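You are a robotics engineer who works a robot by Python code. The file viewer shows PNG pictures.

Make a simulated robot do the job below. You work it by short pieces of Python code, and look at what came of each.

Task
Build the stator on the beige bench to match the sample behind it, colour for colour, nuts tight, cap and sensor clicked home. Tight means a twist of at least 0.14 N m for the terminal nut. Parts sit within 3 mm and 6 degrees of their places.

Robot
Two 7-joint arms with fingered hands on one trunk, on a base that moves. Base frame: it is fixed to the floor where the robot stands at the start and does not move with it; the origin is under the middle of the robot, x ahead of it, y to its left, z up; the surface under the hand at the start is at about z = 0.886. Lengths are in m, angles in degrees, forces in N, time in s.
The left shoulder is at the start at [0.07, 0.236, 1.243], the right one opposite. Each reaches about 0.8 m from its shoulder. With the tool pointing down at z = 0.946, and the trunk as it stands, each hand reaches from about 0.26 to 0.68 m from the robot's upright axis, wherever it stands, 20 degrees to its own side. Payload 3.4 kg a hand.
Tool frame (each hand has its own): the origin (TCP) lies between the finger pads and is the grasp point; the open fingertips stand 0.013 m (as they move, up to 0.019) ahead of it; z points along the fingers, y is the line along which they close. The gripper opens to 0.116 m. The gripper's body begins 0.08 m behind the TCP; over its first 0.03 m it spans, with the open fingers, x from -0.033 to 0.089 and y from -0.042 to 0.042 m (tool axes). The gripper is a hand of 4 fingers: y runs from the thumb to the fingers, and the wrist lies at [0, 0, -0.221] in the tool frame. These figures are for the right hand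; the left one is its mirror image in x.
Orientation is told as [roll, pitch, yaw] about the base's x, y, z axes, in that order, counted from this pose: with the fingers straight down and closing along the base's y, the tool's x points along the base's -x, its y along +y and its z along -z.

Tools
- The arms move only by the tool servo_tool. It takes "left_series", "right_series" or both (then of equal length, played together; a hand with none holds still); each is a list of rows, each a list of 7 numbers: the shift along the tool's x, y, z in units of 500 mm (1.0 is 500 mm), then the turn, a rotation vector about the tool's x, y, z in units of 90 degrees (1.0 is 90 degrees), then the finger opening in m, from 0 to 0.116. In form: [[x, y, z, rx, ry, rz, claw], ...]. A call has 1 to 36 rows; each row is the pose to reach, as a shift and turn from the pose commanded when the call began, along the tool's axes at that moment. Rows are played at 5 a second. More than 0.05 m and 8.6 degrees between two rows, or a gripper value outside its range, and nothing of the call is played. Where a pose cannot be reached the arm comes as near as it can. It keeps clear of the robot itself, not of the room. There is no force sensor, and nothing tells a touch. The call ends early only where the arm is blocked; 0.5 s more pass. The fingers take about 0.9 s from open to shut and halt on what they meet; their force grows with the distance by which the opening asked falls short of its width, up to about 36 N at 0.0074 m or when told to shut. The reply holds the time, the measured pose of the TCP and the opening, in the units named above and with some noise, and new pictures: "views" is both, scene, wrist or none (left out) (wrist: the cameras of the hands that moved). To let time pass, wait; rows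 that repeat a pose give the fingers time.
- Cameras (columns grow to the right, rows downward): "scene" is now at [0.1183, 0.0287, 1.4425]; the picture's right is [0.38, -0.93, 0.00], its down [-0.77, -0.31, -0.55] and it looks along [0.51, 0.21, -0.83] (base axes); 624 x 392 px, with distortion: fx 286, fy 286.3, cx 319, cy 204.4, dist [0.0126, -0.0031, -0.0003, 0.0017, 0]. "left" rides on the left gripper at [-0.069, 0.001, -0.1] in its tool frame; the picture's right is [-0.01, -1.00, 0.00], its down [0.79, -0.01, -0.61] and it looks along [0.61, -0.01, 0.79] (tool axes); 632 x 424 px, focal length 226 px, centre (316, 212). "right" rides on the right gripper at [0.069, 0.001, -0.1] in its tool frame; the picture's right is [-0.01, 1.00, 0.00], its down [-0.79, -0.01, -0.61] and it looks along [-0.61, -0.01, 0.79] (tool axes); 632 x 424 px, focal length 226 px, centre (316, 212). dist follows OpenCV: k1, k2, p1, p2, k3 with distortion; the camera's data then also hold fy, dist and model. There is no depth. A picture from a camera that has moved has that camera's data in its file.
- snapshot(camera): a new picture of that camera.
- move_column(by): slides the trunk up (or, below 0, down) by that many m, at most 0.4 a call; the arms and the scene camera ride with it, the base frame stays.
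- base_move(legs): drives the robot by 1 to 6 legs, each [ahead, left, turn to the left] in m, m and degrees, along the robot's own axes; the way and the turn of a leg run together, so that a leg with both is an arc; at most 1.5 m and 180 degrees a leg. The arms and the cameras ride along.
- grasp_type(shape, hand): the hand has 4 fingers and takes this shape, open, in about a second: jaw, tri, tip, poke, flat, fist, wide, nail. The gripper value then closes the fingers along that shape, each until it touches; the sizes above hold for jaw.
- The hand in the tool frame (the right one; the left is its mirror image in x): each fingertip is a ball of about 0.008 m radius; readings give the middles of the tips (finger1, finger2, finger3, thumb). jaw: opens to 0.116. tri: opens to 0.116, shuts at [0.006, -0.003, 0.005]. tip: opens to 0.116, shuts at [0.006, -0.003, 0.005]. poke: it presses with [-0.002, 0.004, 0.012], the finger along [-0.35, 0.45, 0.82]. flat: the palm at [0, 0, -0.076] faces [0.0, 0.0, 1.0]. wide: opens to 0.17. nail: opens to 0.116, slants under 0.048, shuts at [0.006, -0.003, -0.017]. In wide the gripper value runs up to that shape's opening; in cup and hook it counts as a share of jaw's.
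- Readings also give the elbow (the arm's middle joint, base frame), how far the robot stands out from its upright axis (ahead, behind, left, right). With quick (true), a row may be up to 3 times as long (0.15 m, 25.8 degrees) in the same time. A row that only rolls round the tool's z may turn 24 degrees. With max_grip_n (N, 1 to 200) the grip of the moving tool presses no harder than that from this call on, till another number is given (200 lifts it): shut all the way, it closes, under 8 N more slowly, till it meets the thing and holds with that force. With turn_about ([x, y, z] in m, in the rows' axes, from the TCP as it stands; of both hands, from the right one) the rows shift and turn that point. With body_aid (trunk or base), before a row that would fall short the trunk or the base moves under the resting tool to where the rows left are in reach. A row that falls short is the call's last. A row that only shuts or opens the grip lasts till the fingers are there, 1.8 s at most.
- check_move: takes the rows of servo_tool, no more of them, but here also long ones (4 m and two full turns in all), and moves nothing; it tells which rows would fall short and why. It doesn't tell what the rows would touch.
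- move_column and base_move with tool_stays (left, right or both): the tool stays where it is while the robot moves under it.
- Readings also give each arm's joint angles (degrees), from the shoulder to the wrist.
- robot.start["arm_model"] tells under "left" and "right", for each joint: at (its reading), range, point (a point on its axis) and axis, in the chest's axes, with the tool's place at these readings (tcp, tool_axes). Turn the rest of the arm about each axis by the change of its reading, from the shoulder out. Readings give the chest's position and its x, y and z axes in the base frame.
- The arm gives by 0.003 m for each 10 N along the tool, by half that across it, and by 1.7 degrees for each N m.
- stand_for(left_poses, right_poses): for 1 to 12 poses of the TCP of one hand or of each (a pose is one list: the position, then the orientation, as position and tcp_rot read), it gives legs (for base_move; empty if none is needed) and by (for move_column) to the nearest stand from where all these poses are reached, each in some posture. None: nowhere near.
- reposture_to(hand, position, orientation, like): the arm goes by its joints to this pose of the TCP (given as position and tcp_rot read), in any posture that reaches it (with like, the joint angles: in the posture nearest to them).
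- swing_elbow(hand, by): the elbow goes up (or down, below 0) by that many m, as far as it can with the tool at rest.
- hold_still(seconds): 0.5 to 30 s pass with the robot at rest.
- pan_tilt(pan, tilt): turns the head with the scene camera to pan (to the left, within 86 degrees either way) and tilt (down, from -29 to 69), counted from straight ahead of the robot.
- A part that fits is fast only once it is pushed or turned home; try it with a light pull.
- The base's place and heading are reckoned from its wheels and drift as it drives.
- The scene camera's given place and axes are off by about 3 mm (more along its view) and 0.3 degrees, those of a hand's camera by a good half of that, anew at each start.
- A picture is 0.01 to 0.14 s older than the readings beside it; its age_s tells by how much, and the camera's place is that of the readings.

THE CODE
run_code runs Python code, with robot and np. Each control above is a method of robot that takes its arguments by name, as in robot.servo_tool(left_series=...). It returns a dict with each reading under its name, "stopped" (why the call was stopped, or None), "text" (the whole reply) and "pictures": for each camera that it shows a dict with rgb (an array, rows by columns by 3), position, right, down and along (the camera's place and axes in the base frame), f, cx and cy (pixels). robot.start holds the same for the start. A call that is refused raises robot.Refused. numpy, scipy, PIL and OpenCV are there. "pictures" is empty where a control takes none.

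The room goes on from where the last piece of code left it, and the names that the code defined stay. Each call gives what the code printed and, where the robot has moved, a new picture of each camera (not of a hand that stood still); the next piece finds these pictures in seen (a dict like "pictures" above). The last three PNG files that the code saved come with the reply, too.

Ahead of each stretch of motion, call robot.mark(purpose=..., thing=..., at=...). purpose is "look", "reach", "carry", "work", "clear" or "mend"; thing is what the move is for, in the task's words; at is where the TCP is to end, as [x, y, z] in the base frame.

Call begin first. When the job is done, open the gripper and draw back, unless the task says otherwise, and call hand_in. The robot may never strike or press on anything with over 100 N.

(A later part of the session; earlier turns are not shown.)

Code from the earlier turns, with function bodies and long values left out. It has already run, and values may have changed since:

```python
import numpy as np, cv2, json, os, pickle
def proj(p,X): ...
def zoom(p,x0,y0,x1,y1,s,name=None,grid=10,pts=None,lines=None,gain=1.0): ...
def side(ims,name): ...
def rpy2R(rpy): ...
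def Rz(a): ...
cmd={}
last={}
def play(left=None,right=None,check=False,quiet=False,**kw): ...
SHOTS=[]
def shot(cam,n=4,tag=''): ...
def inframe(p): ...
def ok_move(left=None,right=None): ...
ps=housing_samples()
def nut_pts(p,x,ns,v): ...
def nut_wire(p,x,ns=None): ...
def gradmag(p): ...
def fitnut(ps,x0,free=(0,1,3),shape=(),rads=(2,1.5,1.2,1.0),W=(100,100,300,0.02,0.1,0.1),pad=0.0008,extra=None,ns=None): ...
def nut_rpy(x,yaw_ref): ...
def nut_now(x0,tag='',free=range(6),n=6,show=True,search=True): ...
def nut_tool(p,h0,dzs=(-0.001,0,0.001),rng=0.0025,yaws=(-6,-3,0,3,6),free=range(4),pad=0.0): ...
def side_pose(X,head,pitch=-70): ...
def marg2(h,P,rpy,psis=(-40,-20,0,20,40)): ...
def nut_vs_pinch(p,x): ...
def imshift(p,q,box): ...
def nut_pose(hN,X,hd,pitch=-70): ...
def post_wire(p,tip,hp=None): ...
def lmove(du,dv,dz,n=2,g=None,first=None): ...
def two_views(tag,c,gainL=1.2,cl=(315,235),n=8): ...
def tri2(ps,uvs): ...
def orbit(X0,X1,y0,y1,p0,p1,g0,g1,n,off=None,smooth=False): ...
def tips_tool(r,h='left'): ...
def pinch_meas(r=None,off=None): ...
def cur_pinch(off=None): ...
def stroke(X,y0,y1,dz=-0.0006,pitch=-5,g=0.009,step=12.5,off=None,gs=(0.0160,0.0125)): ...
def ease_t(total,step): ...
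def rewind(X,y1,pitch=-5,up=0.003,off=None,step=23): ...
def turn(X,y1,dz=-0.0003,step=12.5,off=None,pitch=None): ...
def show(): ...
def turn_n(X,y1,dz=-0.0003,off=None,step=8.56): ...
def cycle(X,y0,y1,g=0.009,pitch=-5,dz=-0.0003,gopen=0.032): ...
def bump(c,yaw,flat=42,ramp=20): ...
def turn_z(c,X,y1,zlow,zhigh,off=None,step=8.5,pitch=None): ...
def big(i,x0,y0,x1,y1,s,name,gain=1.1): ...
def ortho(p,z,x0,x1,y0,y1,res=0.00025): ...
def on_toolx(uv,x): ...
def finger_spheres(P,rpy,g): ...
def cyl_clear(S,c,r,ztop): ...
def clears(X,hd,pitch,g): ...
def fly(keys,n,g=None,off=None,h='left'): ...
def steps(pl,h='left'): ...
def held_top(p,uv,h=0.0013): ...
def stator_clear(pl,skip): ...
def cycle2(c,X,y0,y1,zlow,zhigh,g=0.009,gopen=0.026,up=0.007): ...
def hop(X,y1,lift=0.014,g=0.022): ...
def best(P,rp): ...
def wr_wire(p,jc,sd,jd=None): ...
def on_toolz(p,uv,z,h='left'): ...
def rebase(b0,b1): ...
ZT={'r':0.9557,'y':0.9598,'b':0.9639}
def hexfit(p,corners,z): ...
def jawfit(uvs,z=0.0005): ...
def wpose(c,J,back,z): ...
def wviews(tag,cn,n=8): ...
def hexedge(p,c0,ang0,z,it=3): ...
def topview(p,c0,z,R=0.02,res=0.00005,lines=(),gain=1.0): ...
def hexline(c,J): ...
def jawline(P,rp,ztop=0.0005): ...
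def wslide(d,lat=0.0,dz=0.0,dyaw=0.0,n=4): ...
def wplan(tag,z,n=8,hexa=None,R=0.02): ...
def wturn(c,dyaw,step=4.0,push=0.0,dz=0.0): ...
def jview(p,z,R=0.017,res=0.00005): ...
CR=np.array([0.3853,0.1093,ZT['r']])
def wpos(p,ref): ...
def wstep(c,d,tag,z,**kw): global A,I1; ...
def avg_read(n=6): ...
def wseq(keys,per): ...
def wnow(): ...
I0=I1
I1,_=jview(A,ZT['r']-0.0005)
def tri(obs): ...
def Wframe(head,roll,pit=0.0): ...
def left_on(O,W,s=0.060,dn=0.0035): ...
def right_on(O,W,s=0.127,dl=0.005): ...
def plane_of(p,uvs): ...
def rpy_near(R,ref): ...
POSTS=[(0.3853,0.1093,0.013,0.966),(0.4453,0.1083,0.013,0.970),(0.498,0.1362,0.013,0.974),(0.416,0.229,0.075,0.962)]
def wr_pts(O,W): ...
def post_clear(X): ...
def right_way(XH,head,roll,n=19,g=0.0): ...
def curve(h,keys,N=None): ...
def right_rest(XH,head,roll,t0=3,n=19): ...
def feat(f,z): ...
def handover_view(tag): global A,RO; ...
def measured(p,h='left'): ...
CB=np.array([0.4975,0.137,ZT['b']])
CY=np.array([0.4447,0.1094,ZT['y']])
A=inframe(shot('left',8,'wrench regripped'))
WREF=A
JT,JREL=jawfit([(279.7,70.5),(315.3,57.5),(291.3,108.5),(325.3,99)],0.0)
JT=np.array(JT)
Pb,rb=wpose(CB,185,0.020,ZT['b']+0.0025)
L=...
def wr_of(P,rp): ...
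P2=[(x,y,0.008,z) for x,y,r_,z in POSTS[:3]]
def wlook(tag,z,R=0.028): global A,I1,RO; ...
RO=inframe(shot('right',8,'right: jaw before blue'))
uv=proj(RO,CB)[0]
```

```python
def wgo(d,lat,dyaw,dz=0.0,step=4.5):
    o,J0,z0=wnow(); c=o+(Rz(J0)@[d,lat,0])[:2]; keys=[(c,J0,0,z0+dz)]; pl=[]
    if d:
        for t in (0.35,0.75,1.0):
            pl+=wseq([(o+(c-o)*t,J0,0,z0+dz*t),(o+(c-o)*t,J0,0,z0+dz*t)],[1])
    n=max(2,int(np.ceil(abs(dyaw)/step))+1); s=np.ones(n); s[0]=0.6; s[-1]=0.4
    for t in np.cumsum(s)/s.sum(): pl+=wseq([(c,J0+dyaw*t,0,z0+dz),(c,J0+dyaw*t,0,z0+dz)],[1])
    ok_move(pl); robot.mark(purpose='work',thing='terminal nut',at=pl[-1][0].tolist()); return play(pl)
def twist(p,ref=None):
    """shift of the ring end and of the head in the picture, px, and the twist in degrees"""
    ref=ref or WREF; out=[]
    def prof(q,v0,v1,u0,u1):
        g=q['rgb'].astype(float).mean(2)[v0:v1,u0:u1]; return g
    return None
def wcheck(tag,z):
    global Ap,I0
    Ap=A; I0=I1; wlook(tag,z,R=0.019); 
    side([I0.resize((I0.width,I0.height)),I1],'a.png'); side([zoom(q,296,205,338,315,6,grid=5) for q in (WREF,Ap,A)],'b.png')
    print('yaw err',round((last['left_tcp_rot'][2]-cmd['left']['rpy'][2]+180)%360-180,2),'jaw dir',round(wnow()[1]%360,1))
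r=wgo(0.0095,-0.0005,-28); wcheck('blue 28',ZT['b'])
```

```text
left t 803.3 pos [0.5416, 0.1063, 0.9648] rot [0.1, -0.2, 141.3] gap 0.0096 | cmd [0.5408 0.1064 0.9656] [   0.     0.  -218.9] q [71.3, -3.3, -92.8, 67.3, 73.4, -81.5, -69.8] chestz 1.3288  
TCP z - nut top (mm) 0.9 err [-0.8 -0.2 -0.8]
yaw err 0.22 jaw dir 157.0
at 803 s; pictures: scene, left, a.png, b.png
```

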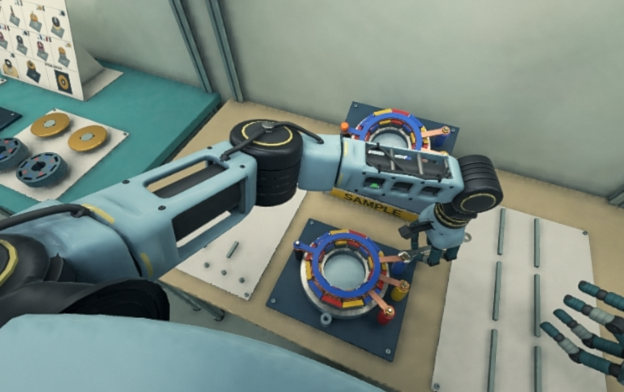

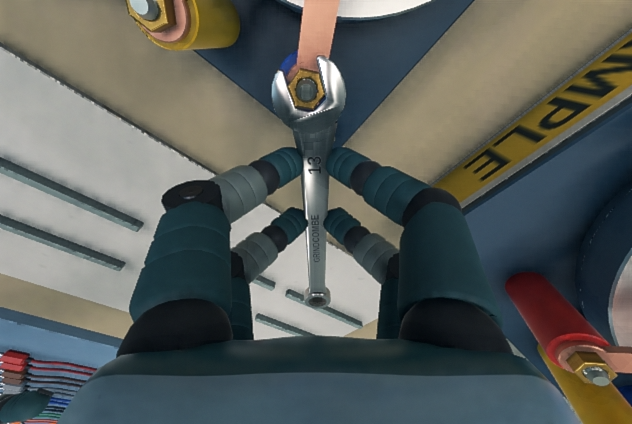

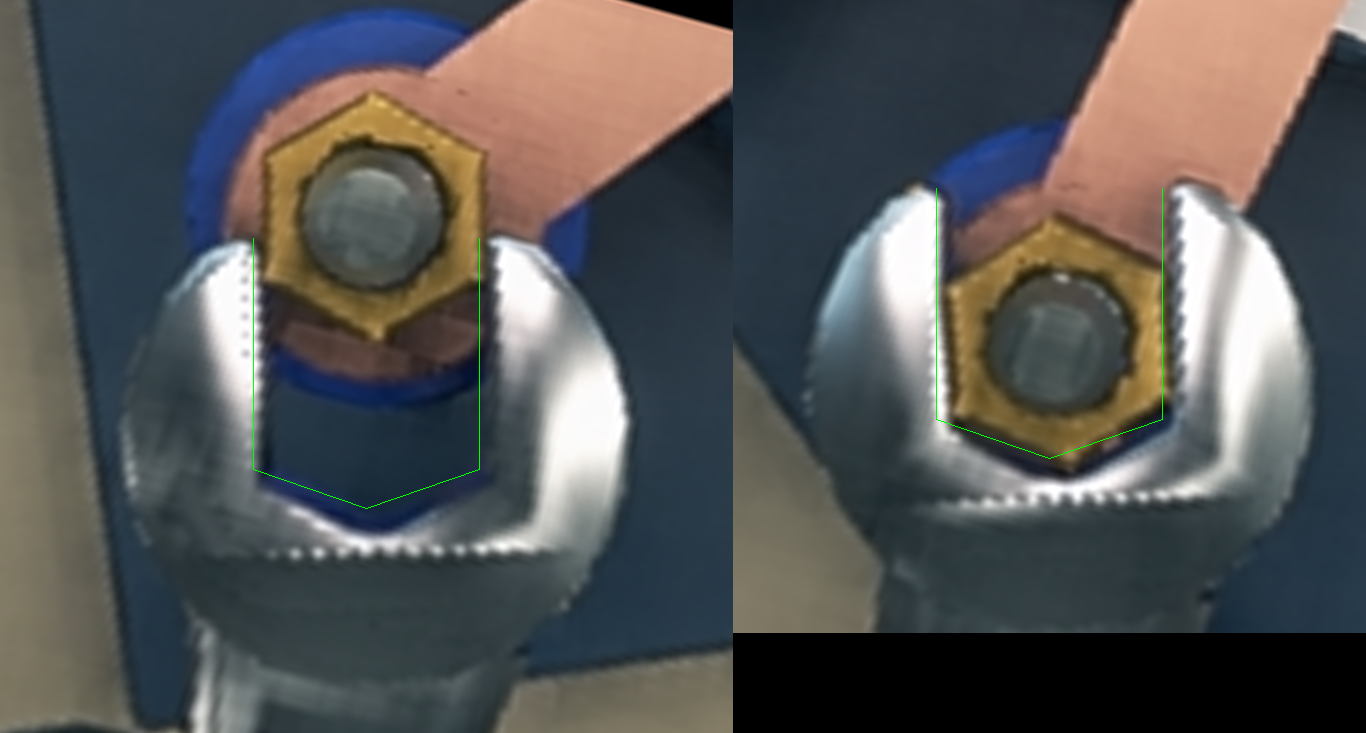

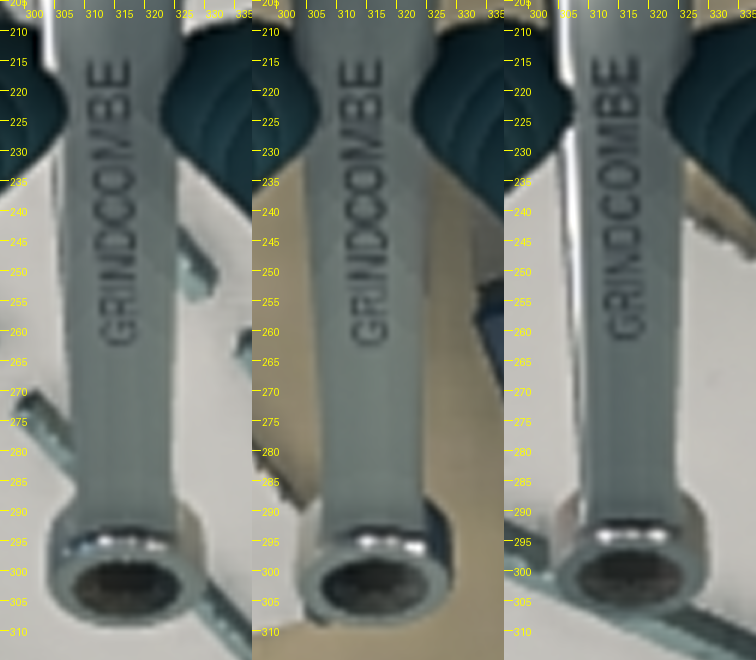

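```python
r=wgo(0,0,-16,dz=0.0008); wcheck('blue 44',ZT['b'])
```

```text
left t 804.7 pos [0.5312, 0.0968, 0.9669] rot [0.0, -0.1, 125.3] gap 0.0095 | cmd [0.5309 0.0954 0.9664] [   0.     0.  -234.9] q [71.6, -4.1, -93.7, 69.0, 73.4, -81.6, -83.1] chestz 1.3286  
TCP z - nut top (mm) 3.0 err [ 0.7 -1.3  0.5]
yaw err 0.22 jaw dir 141.0
at 805 s; pictures: scene, left, a.png, b.png
```

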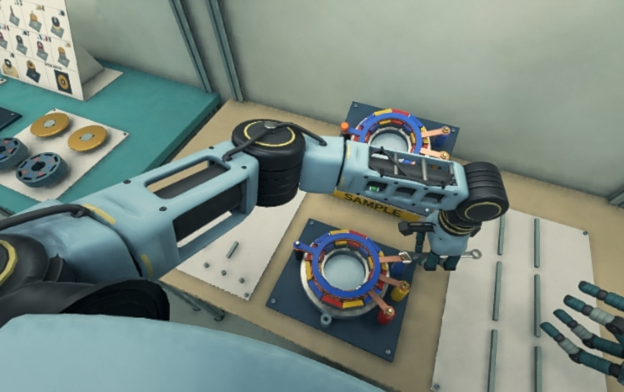

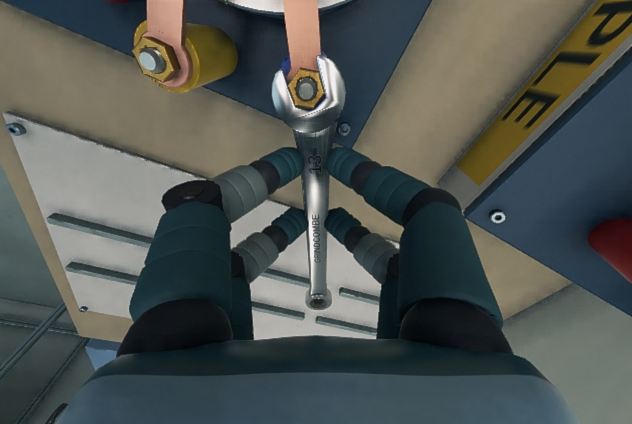

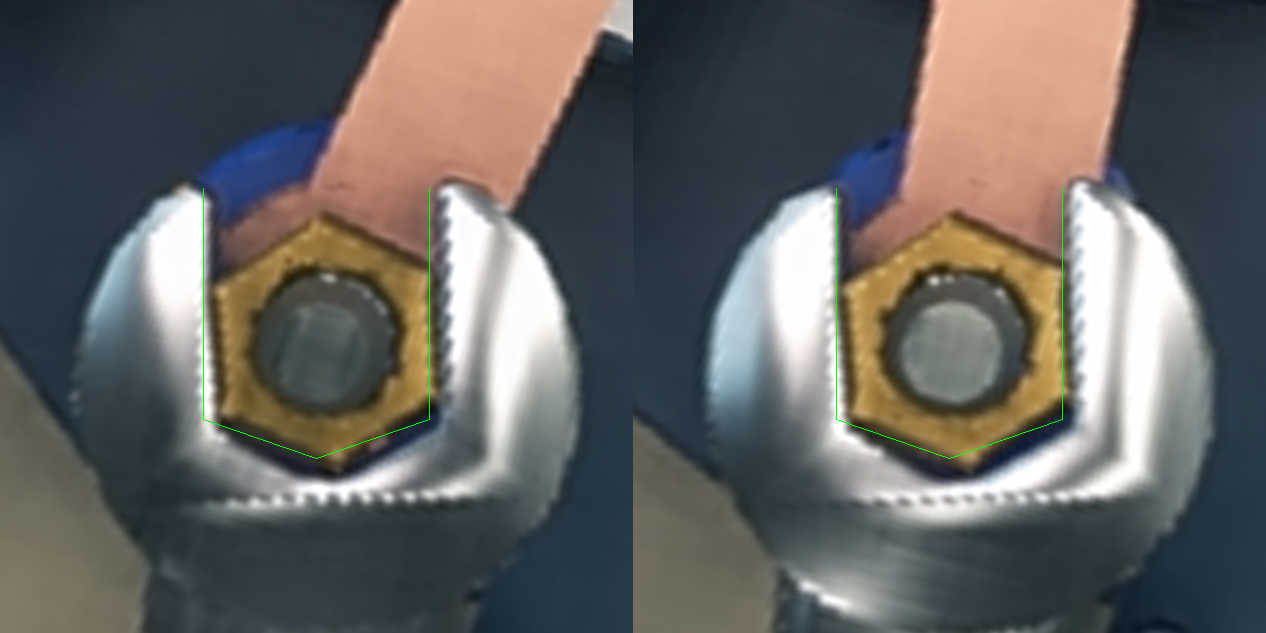

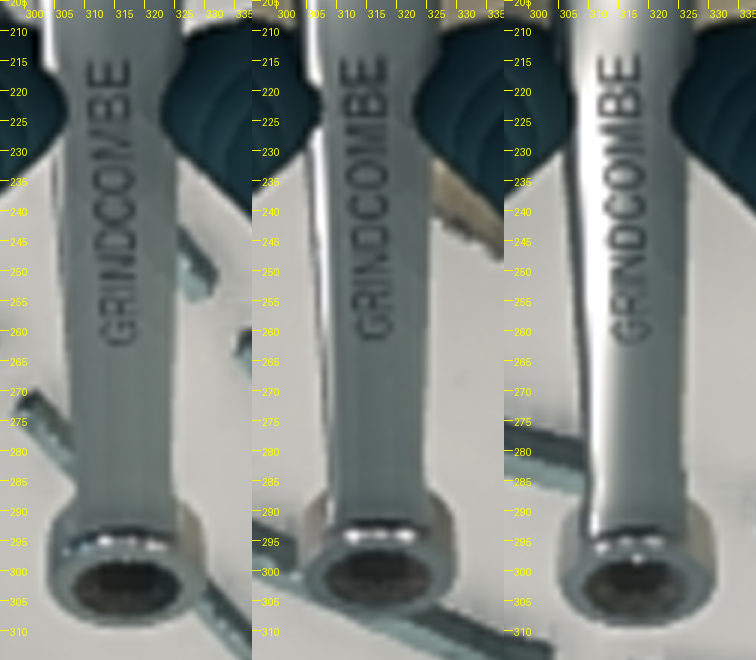

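```python
r=wgo(0,0,-12,dz=-0.0004); wcheck('blue 56',ZT['b'])
```

```text
left t 806.0 pos [0.5233, 0.0901, 0.9664] rot [-0.3, -0.5, 113.2] gap 0.0094 | cmd [0.5218 0.0891 0.966 ] [   0.     0.  -246.9] q [72.8, -4.5, -95.9, 70.7, 74.7, -80.7, -92.6] chestz 1.3282  
TCP z - nut top (mm) 2.5 err [-0.2 -1.8  0.4]
yaw err 0.12 jaw dir 129.0
at 806 s; pictures: scene, left, a.png, b.png
```

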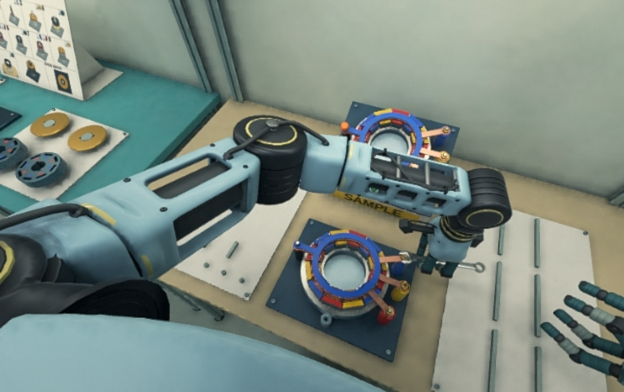

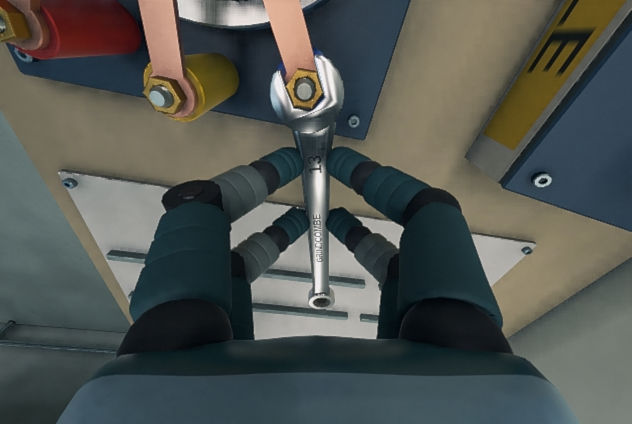

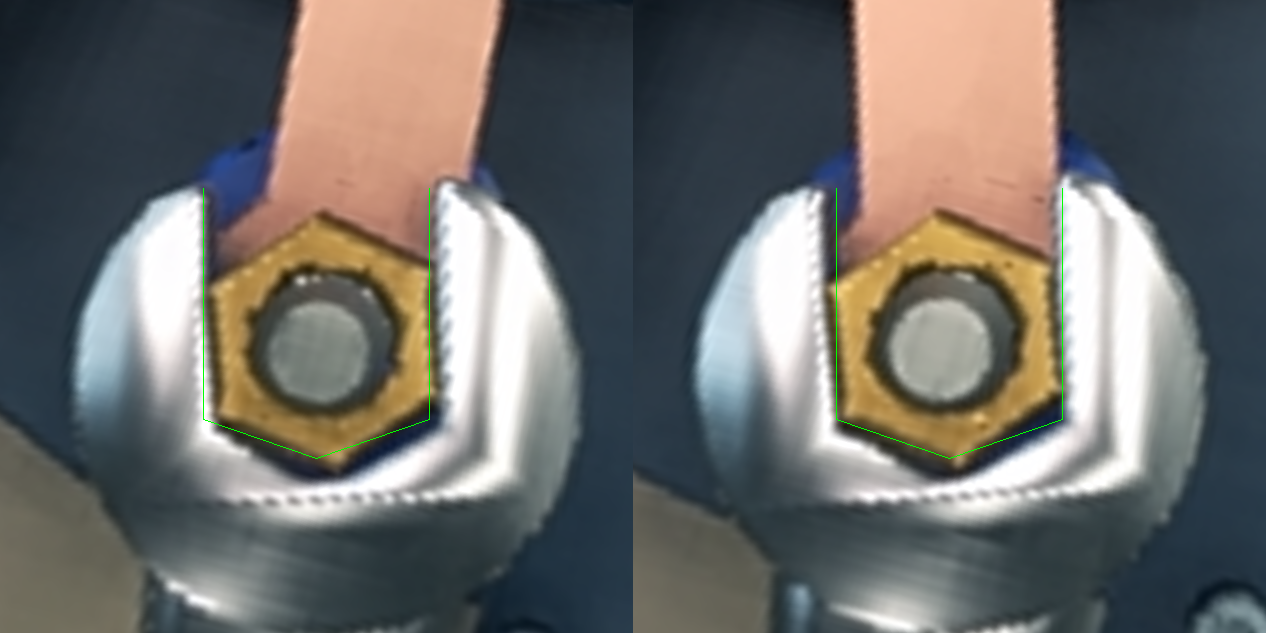

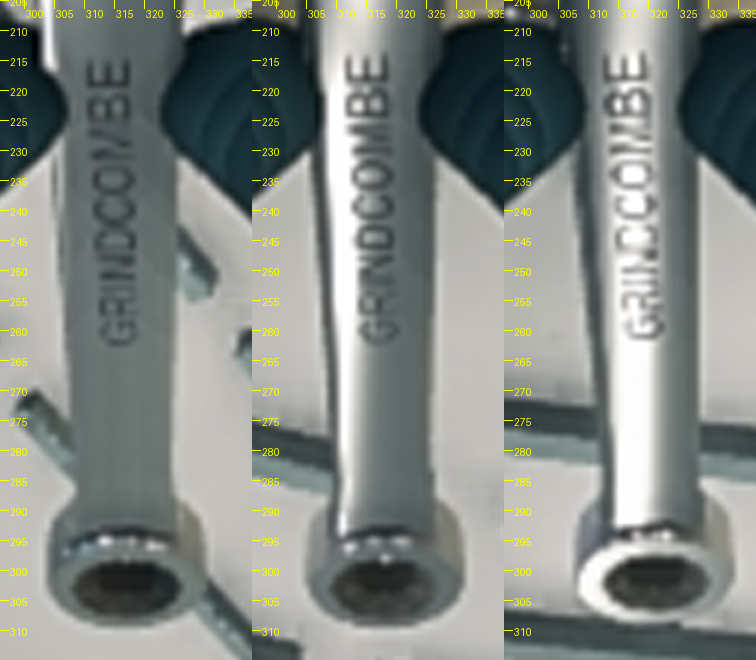

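```python
def find(tag): return [s[1] for s in SHOTS if s[0]==tag][-1]
ps=[find(t) for t in ('right: wrench pinched','right: wrench lifted','right: hand-over','right: hand-over 2')]
side([zoom(p,296,135,334,325,7,grid=5,gain=1.2) for p in ps[:3]],'a.png')
side([zoom(p,300,285,332,325,14,grid=5,gain=1.2) for p in ps[:3]],'b.png')
```

```text
Traceback (most recent call last):
  File "code334", line 2, in <module>
    ps=[find(t) for t in ('right: wrench pinched','right: wrench lifted','right: hand-over','right: hand-over 2')]
        ~~~~^^^
  File "code334", line 1, in find
    def find(tag): return [s[1] for s in SHOTS if s[0]==tag][-1]
                                                  ~^^^
KeyError: 0
at 806 s; pictures: none, as the robot has not moved
```

```python
def find(tag): return [s for s in SHOTS if s.get('tag')==tag][-1]
ps=[find(t) for t in ('right: wrench pinched','right: wrench lifted','right: hand-over','right: hand-over 2')]
side([zoom(p,296,135,334,325,6,grid=5,gain=1.2) for p in ps[:3]],'a.png')
side([zoom(p,300,285,332,325,14,grid=5,gain=1.2) for p in ps[:3]],'b.png')
```

```text
at 806 s; pictures: a.png, b.png
```

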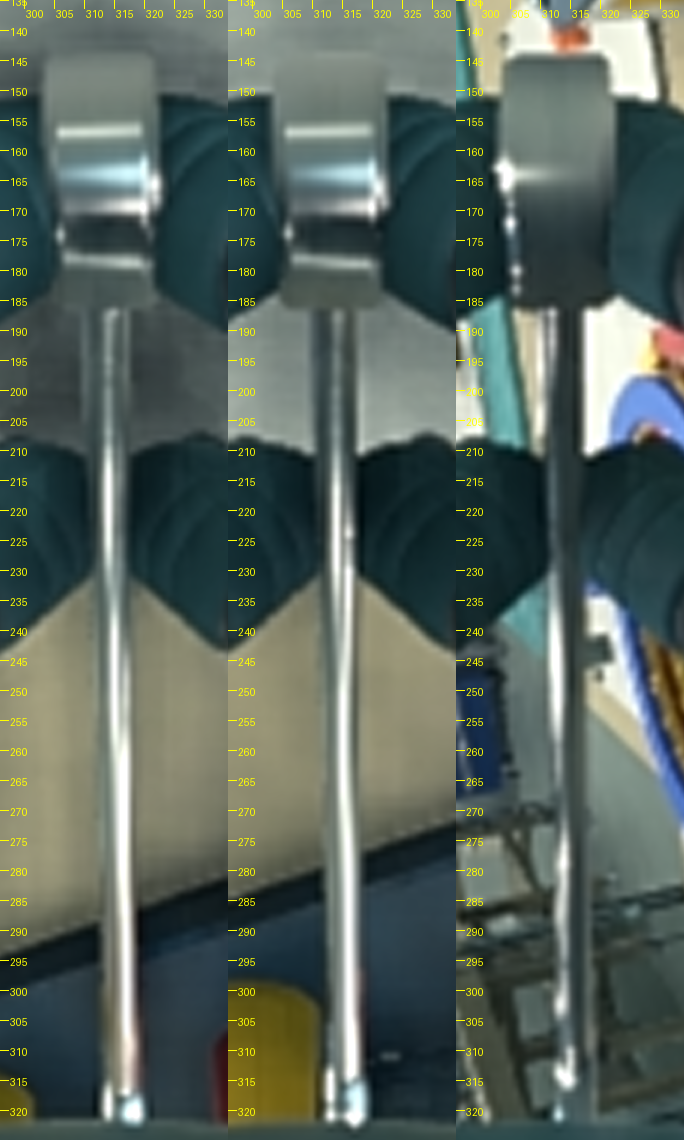

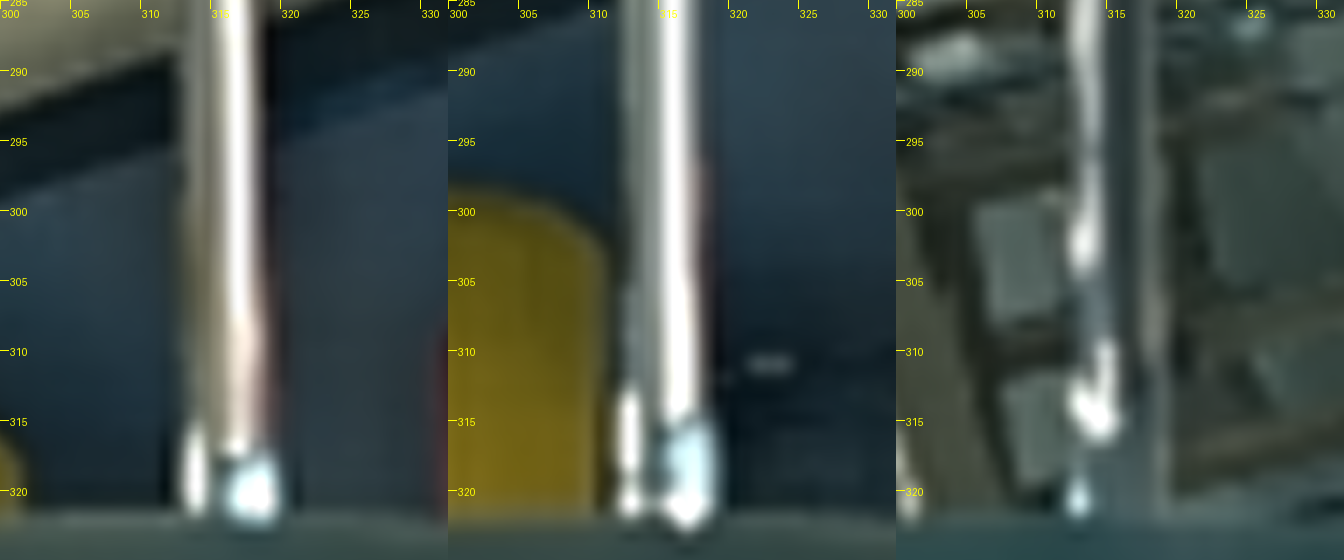

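```python
r=wgo(0,0,-8,dz=-0.0003); wcheck('blue 64',ZT['b']); print(np.array(last['left_fingertips'])*1000)
```

```text
left t 807.1 pos [0.5165, 0.0878, 0.965] rot [-0.1, -0.4, 105.6] gap 0.0093 | cmd [0.515  0.0861 0.9657] [   0.     0.  -254.9] q [72.9, -4.1, -96.3, 72.4, 74.8, -80.5, -98.9] chestz 1.3282  
TCP z - nut top (mm) 1.1 err [ 0.7 -2.1 -0.7]
yaw err 0.52 jaw dir 121.0
[[-19.2  12.3   4.7]
 [ 18.5   9.9   4. ]
 [ 18.8 -12.4   4.5]
 [-17.8 -11.6   5. ]]
at 807 s; pictures: scene, left, a.png, b.png
```

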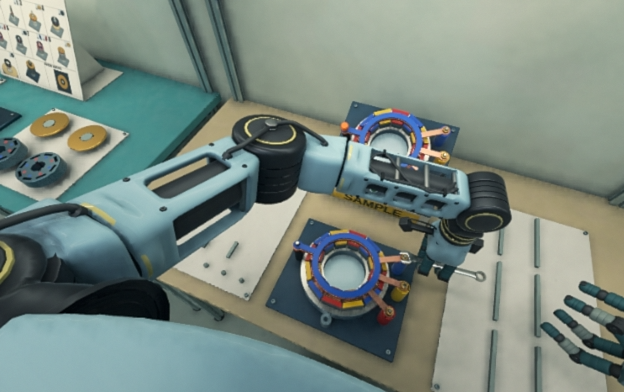

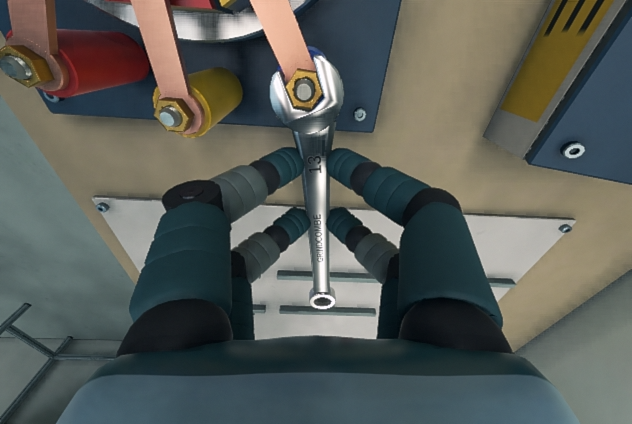

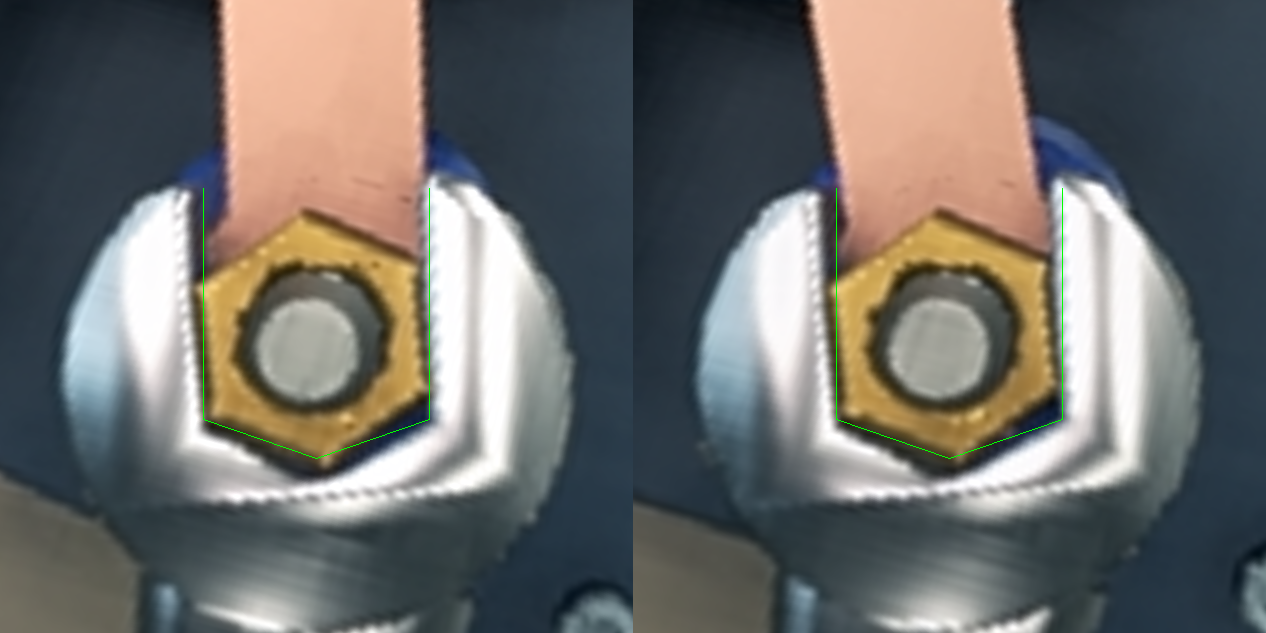

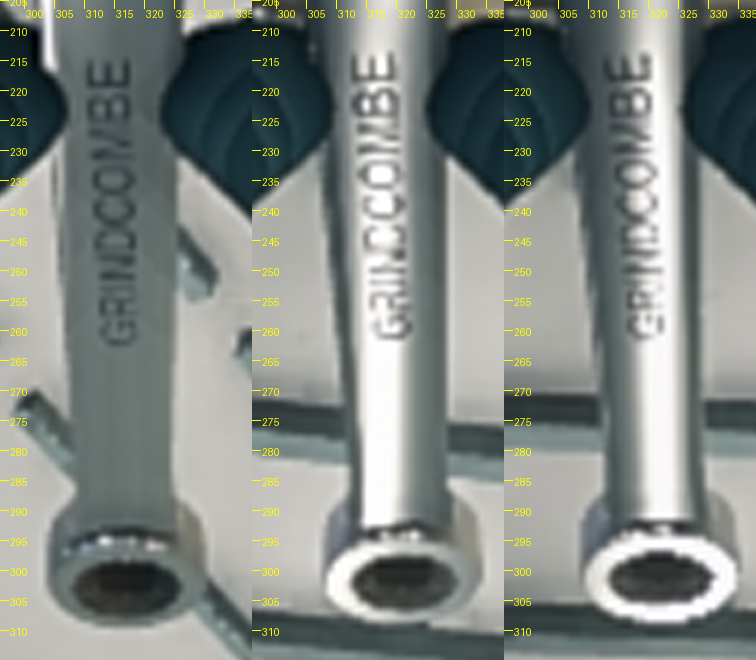

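```python
def wclear(c,J,z,others):
    P,rp=wpose(c,J,0,z); S=finger_spheres(P,rp,0.0096); S=np.array(S); out=[]
    for o in others:
        out.append(round(1000*min(cyl_clear(S,o[:2],0.0075,o[2]),cyl_clear(S,o[:2],0.004,o[2]+0.009),cyl_clear(S,o[:2],0.013,o[2]-0.006)),1))
    return out
for J in (131,110,90,80,72,66,60,55): print(J,J-JREL-180,wclear(CY,J,ZT['y']+0.0015,[CR,CB]))
S_=np.array(finger_spheres(np.zeros(3),[0,0,0],0.0096)); print(S_[:12].round(4))
```

```text
131 -64.92413234743617 [np.float64(51.0), np.float64(28.7)]
110 -85.92413234743617 [np.float64(39.1), np.float64(43.3)]
90 -105.92413234743617 [np.float64(27.4), np.float64(55.9)]
80 -115.92413234743617 [np.float64(21.4), np.float64(61.3)]
72 -123.92413234743617 [np.float64(17.2), np.float64(65.1)]
66 -129.92413234743617 [np.float64(14.4), np.float64(67.7)]
60 -135.92413234743617 [np.float64(12.1), np.float64(69.9)]
55 -140.92413234743617 [np.float64(10.8), np.float64(71.4)]
[[-0.019   0.0133 -0.005   0.008 ]
 [-0.019   0.0151 -0.0023  0.0082]
 [-0.019   0.0169  0.0005  0.0083]
 [-0.019   0.0186  0.0032  0.0085]
 [-0.019   0.0204  0.006   0.0087]
 [-0.019   0.0222  0.0087  0.0088]
 [-0.019   0.0239  0.0114  0.009 ]
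 [-0.019   0.0239  0.0114  0.009 ]
 [-0.019   0.0267  0.0163  0.0095]
 [-0.019   0.0295  0.0212  0.01  ]
 [-0.019   0.0323  0.0261  0.0105]
 [-0.019   0.035   0.031   0.011 ]]
at 807 s; pictures: none, as the robot has not moved
```

```python
o,J0,z0=wnow(); Jy=J0+10   # same branch as the present command
print(J0%360,Jy%360)
zy=ZT['y']+0.002
keys=[(o,J0,0,z0),(o,J0+5.5,0.0,z0+0.0003),(o,J0+6,0.016,z0+0.0008),(o*0.75+CY[:2]*0.25,J0+7,0.025,z0+0.001),(o*0.2+CY[:2]*0.8,J0+9.5,0.024,z0-0.002),(CY,Jy,0.019,zy+0.0003),(CY,Jy,0.015,zy)]
pl=wseq(keys,[2,3,1,2,1,2]); print(steps(pl)); ok_move(pl)
robot.mark(purpose='clear',thing='terminal nut',at=pl[4][0].tolist())
r=play(pl[:5]); print('yaw err',round((last['left_tcp_rot'][2]-cmd['left']['rpy'][2]+180)%360-180,2))
robot.mark(purpose='reach',thing='terminal nut',at=pl[-1][0].tolist())
A=inframe(shot('left',4,'off blue'))
if last['left_finger_gap']>0.008:
    r=play(pl[5:]); Ap=A; wlook('jaw at yellow',ZT['y'],R=0.026); side([zoom(q,262,10,360,315,3,grid=10) for q in (WREF,Ap,A)],'b.png')
```

```text
121.0 131.0
(np.float64(0.0146), np.float64(2.75))
left t 808.5 pos [0.5293, 0.0765, 0.9657] rot [0.0, -0.3, 110.9] gap 0.009 | cmd [0.5298 0.0755 0.9665] [   0.     0.  -248.9] q [72.4, -8.1, -95.2, 65.4, 74.9, -80.7, -96.8] chestz 1.3293  
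yaw err -0.18
left t 810.1 pos [0.4831, 0.0517, 0.9621] rot [-0.1, -0.3, 114.8] gap 0.0091 | cmd [0.4813 0.0523 0.9618] [   0.     0.  -244.9] q [70.5, -7.9, -96.5, 74.9, 71.9, -81.8, -83.4] chestz 1.3293  
TCP z - nut top (mm) 2.3 err [-1.6 -0.9  0.3]
at 810 s; pictures: scene, left, a.png, b.png
```

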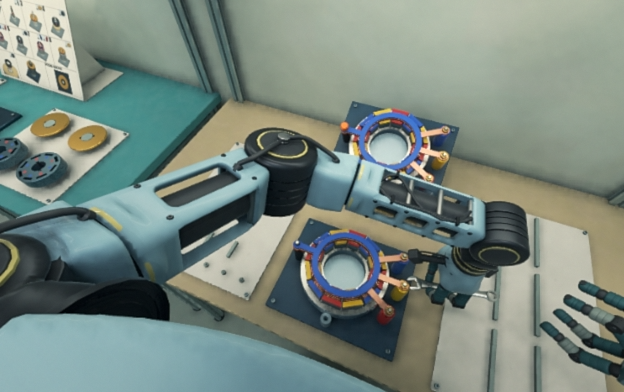

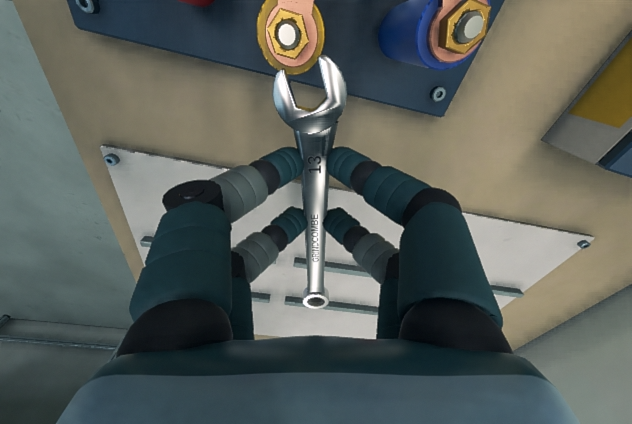

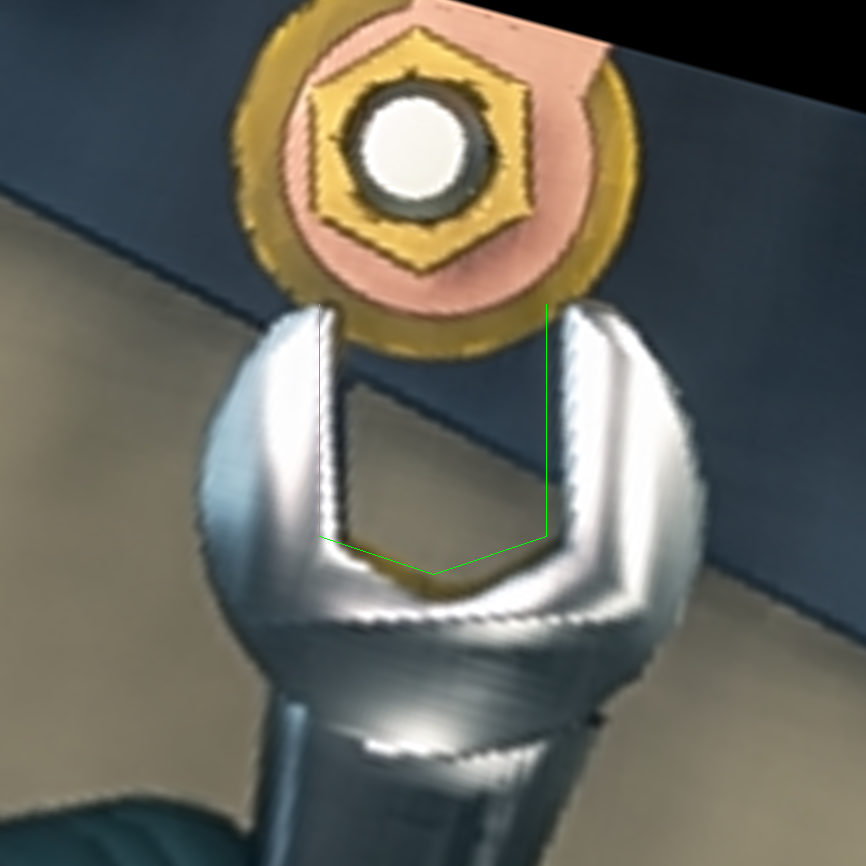

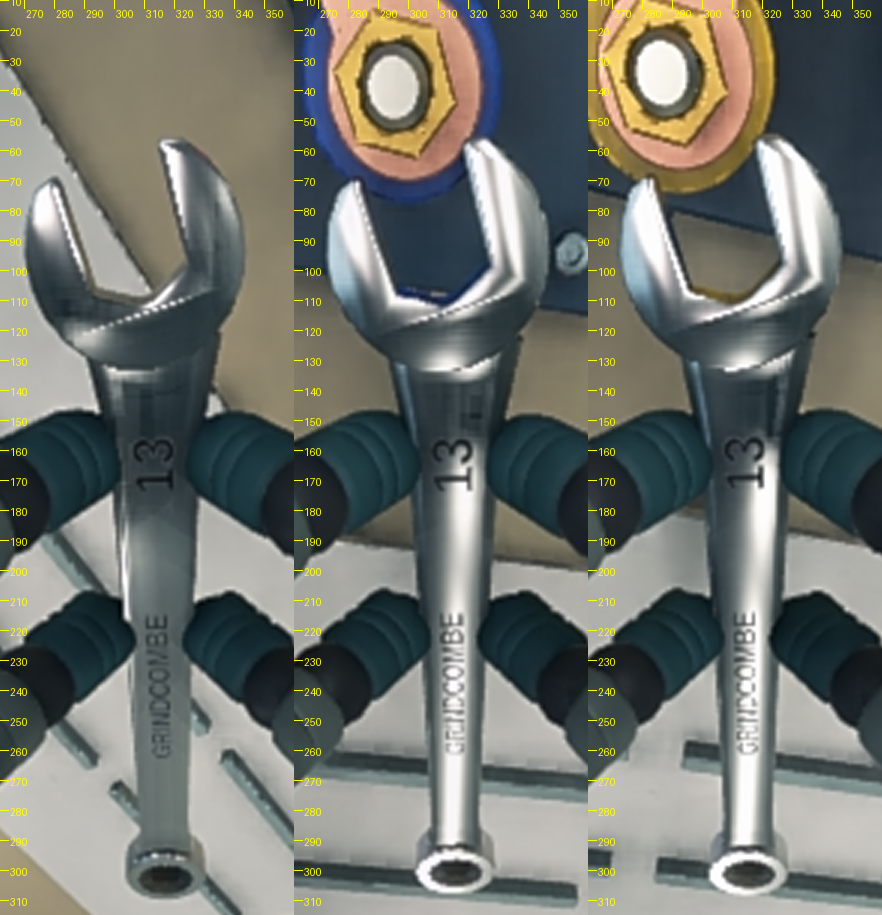

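```python
WREF1=WREF; WREF=A; JT=JT+[0,-0.0011,0]
r=wslide(0.0038,lat=0.0015,dz=-0.0003,dyaw=0.8,n=3); wlook('jaw at yellow 2',ZT['y'],R=0.024)
```

```text
left t 811.0 pos [0.4796, 0.0534, 0.9623] rot [-0.1, -0.2, 115.9] gap 0.0091 | cmd [0.4784 0.0545 0.9615] [   0.     0.  -244.1] q [70.3, -7.1, -96.5, 76.1, 71.7, -82.0, -81.9] chestz 1.3293  
TCP z - nut top (mm) 2.5 err [-1.7 -0.2  0.8]
at 811 s; pictures: scene, left, a.png
```

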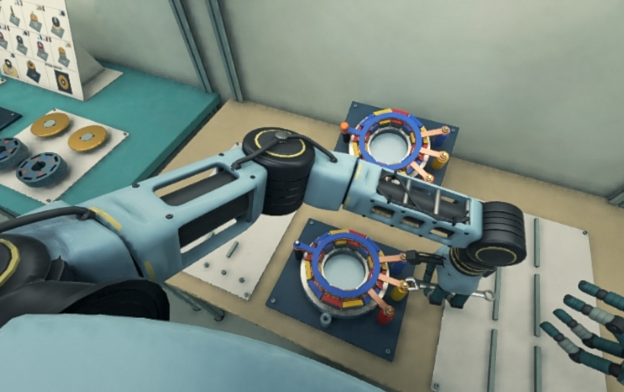

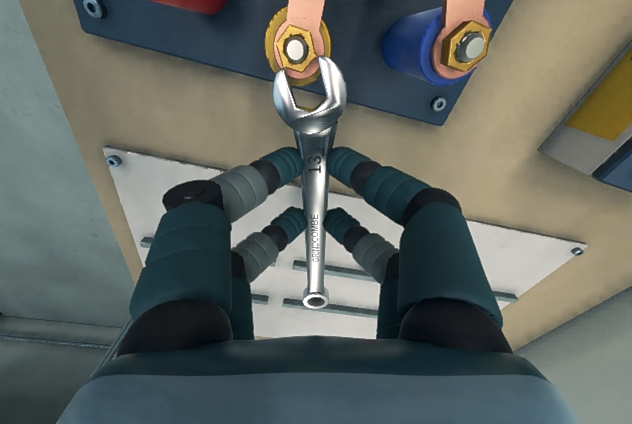

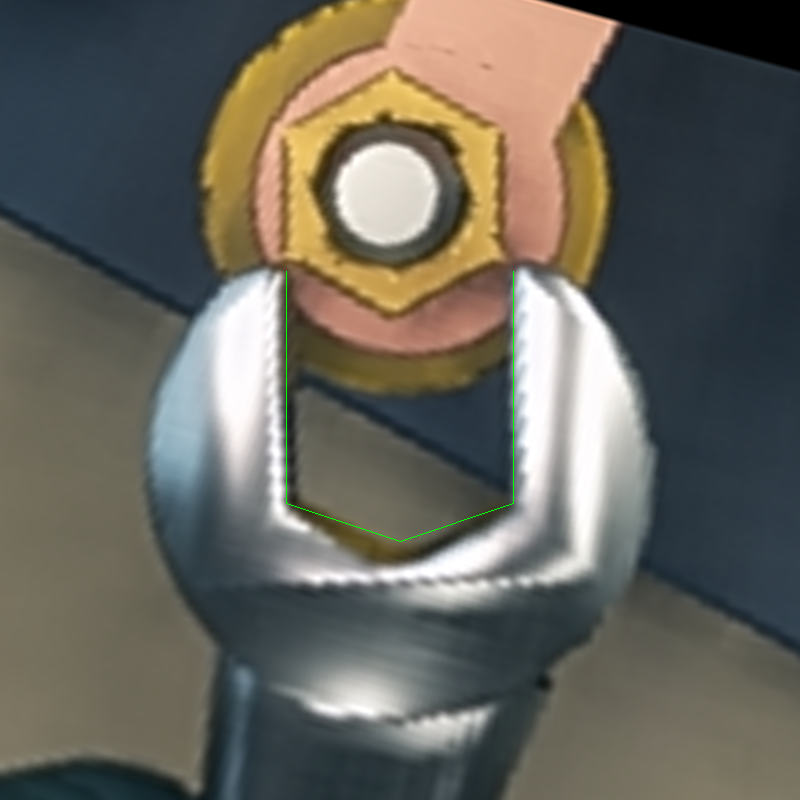

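```python
r=wslide(0.004,lat=0.0003,dz=-0.0004,n=3); wlook('jaw half on yellow',ZT['y'],R=0.022)
```

```text
left t 812.0 pos [0.4757, 0.0576, 0.9608] rot [-0.1, -0.2, 115.9] gap 0.0091 | cmd [0.4755 0.0573 0.9611] [   0.     0.  -244.1] q [70.9, -6.3, -97.4, 77.6, 72.2, -81.4, -81.0] chestz 1.3304  
TCP z - nut top (mm) 1.0 err [ 0.1 -0.4 -0.3]
at 812 s; pictures: scene, left, a.png
```

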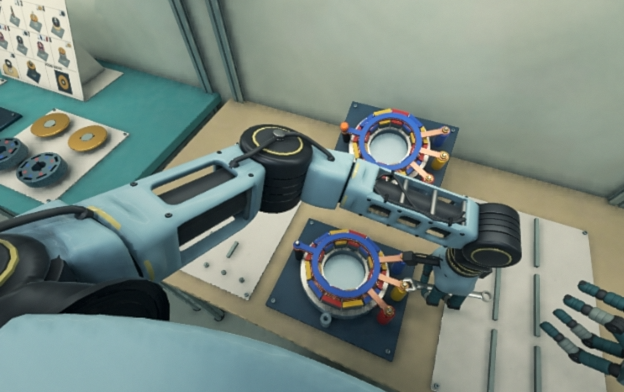

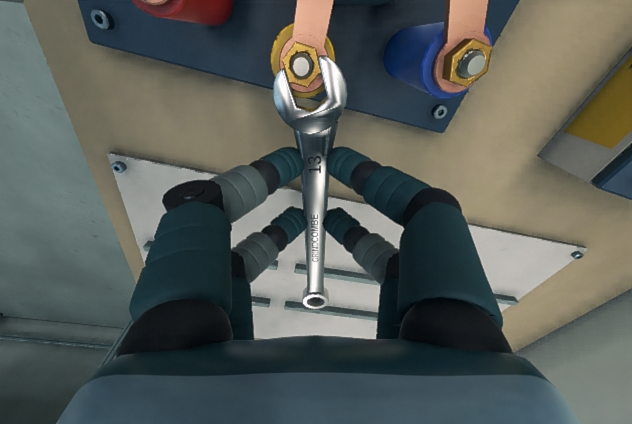

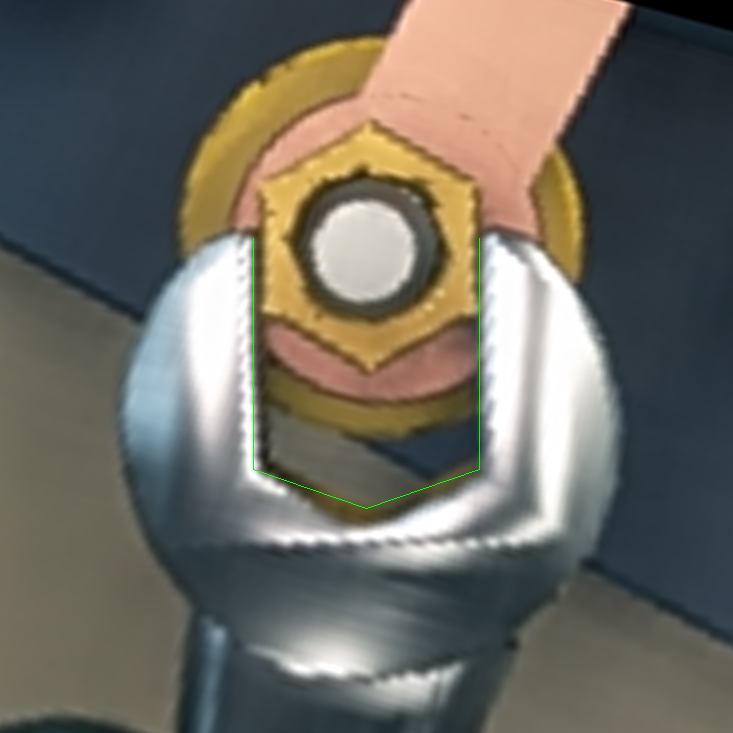

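```python
r=wgo(0.0077,-0.0001,-44,dz=0.0002,step=5.0); wcheck('yellow 44',ZT['y'])
```

```text
left t 815.4 pos [0.4324, 0.0582, 0.9626] rot [0.2, 0.0, 72.0] gap 0.0094 | cmd [0.4311 0.0576 0.9613] [   0.     0.  -288.1] q [72.9, -3.4, -101.1, 89.1, 72.8, -80.1, -115.7] chestz 1.3301  
TCP z - nut top (mm) 2.8 err [ 0.6 -1.3  1.3]
yaw err 0.12 jaw dir 87.8
at 815 s; pictures: scene, left, a.png, b.png
```

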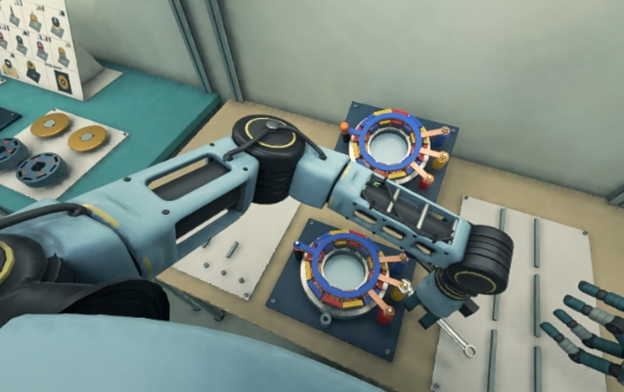

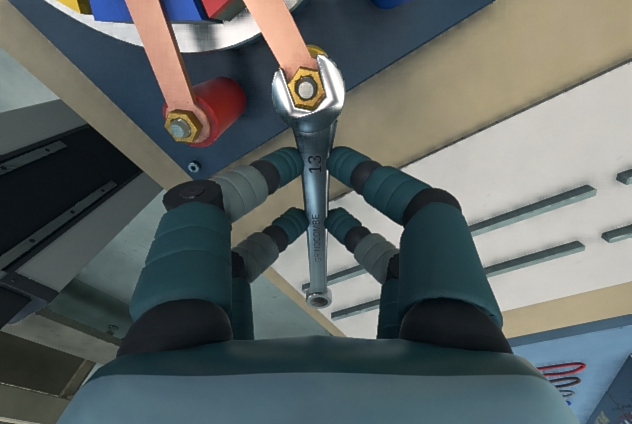

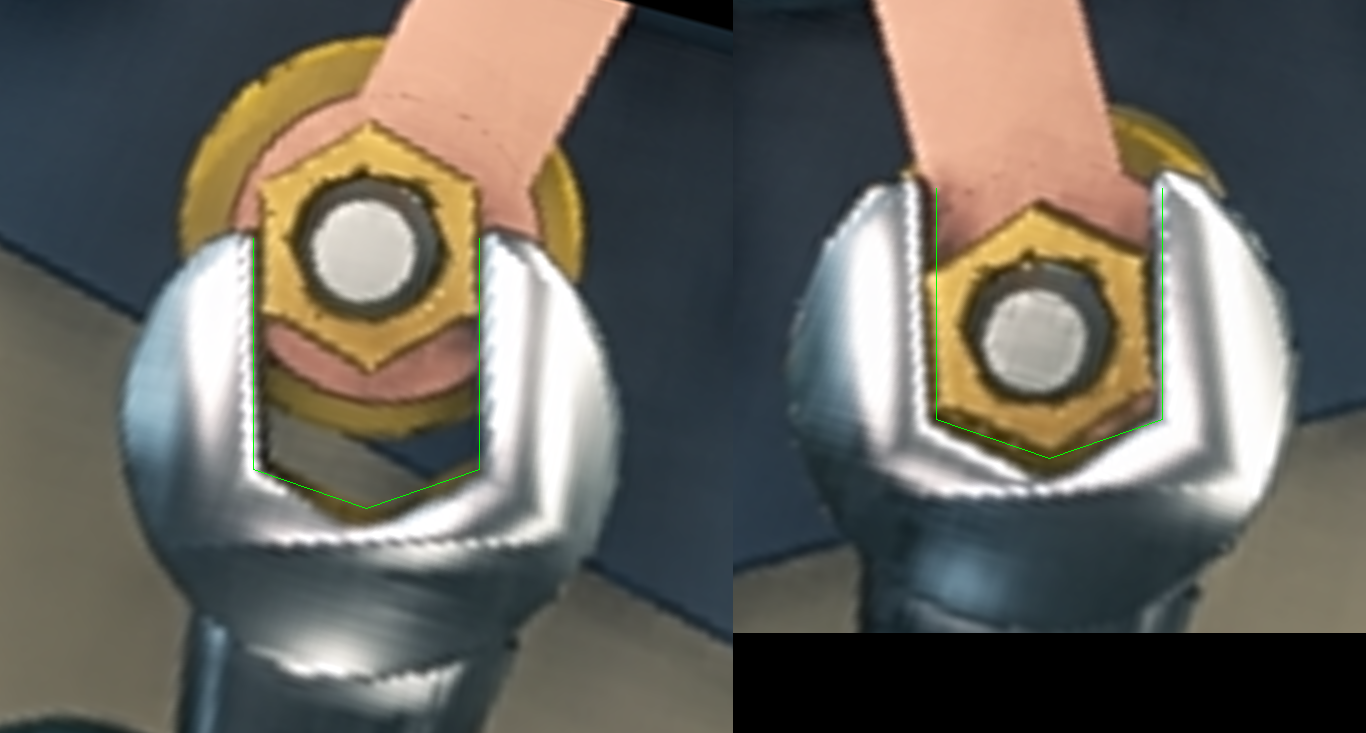

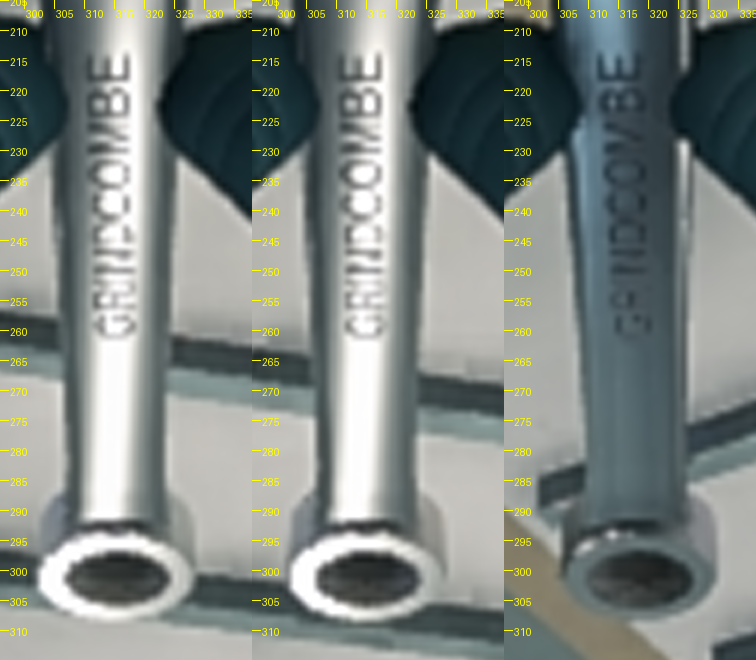

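```python
r=wgo(0,0,-21,dz=-0.0005,step=4.2); wcheck('yellow 65',ZT['y']); print(np.array(last['left_fingertips'])*1000)
```

```text
left t 817.0 pos [0.4162, 0.0648, 0.96] rot [0.0, -0.1, 51.2] gap 0.0095 | cmd [0.4136 0.0657 0.9608] [   0.     0.  -309.1] q [75.1, -1.7, -104.0, 94.3, 73.6, -78.0, -132.6] chestz 1.3317  
TCP z - nut top (mm) 0.2 err [ 0.3 -2.8 -0.8]
yaw err 0.32 jaw dir 66.8
[[-19.2  12.3   4.7]
 [ 19.4   9.7   3.4]
 [ 19.2 -13.4   4.2]
 [-19.6 -13.1   5.7]]
at 817 s; pictures: scene, left, a.png, b.png
```

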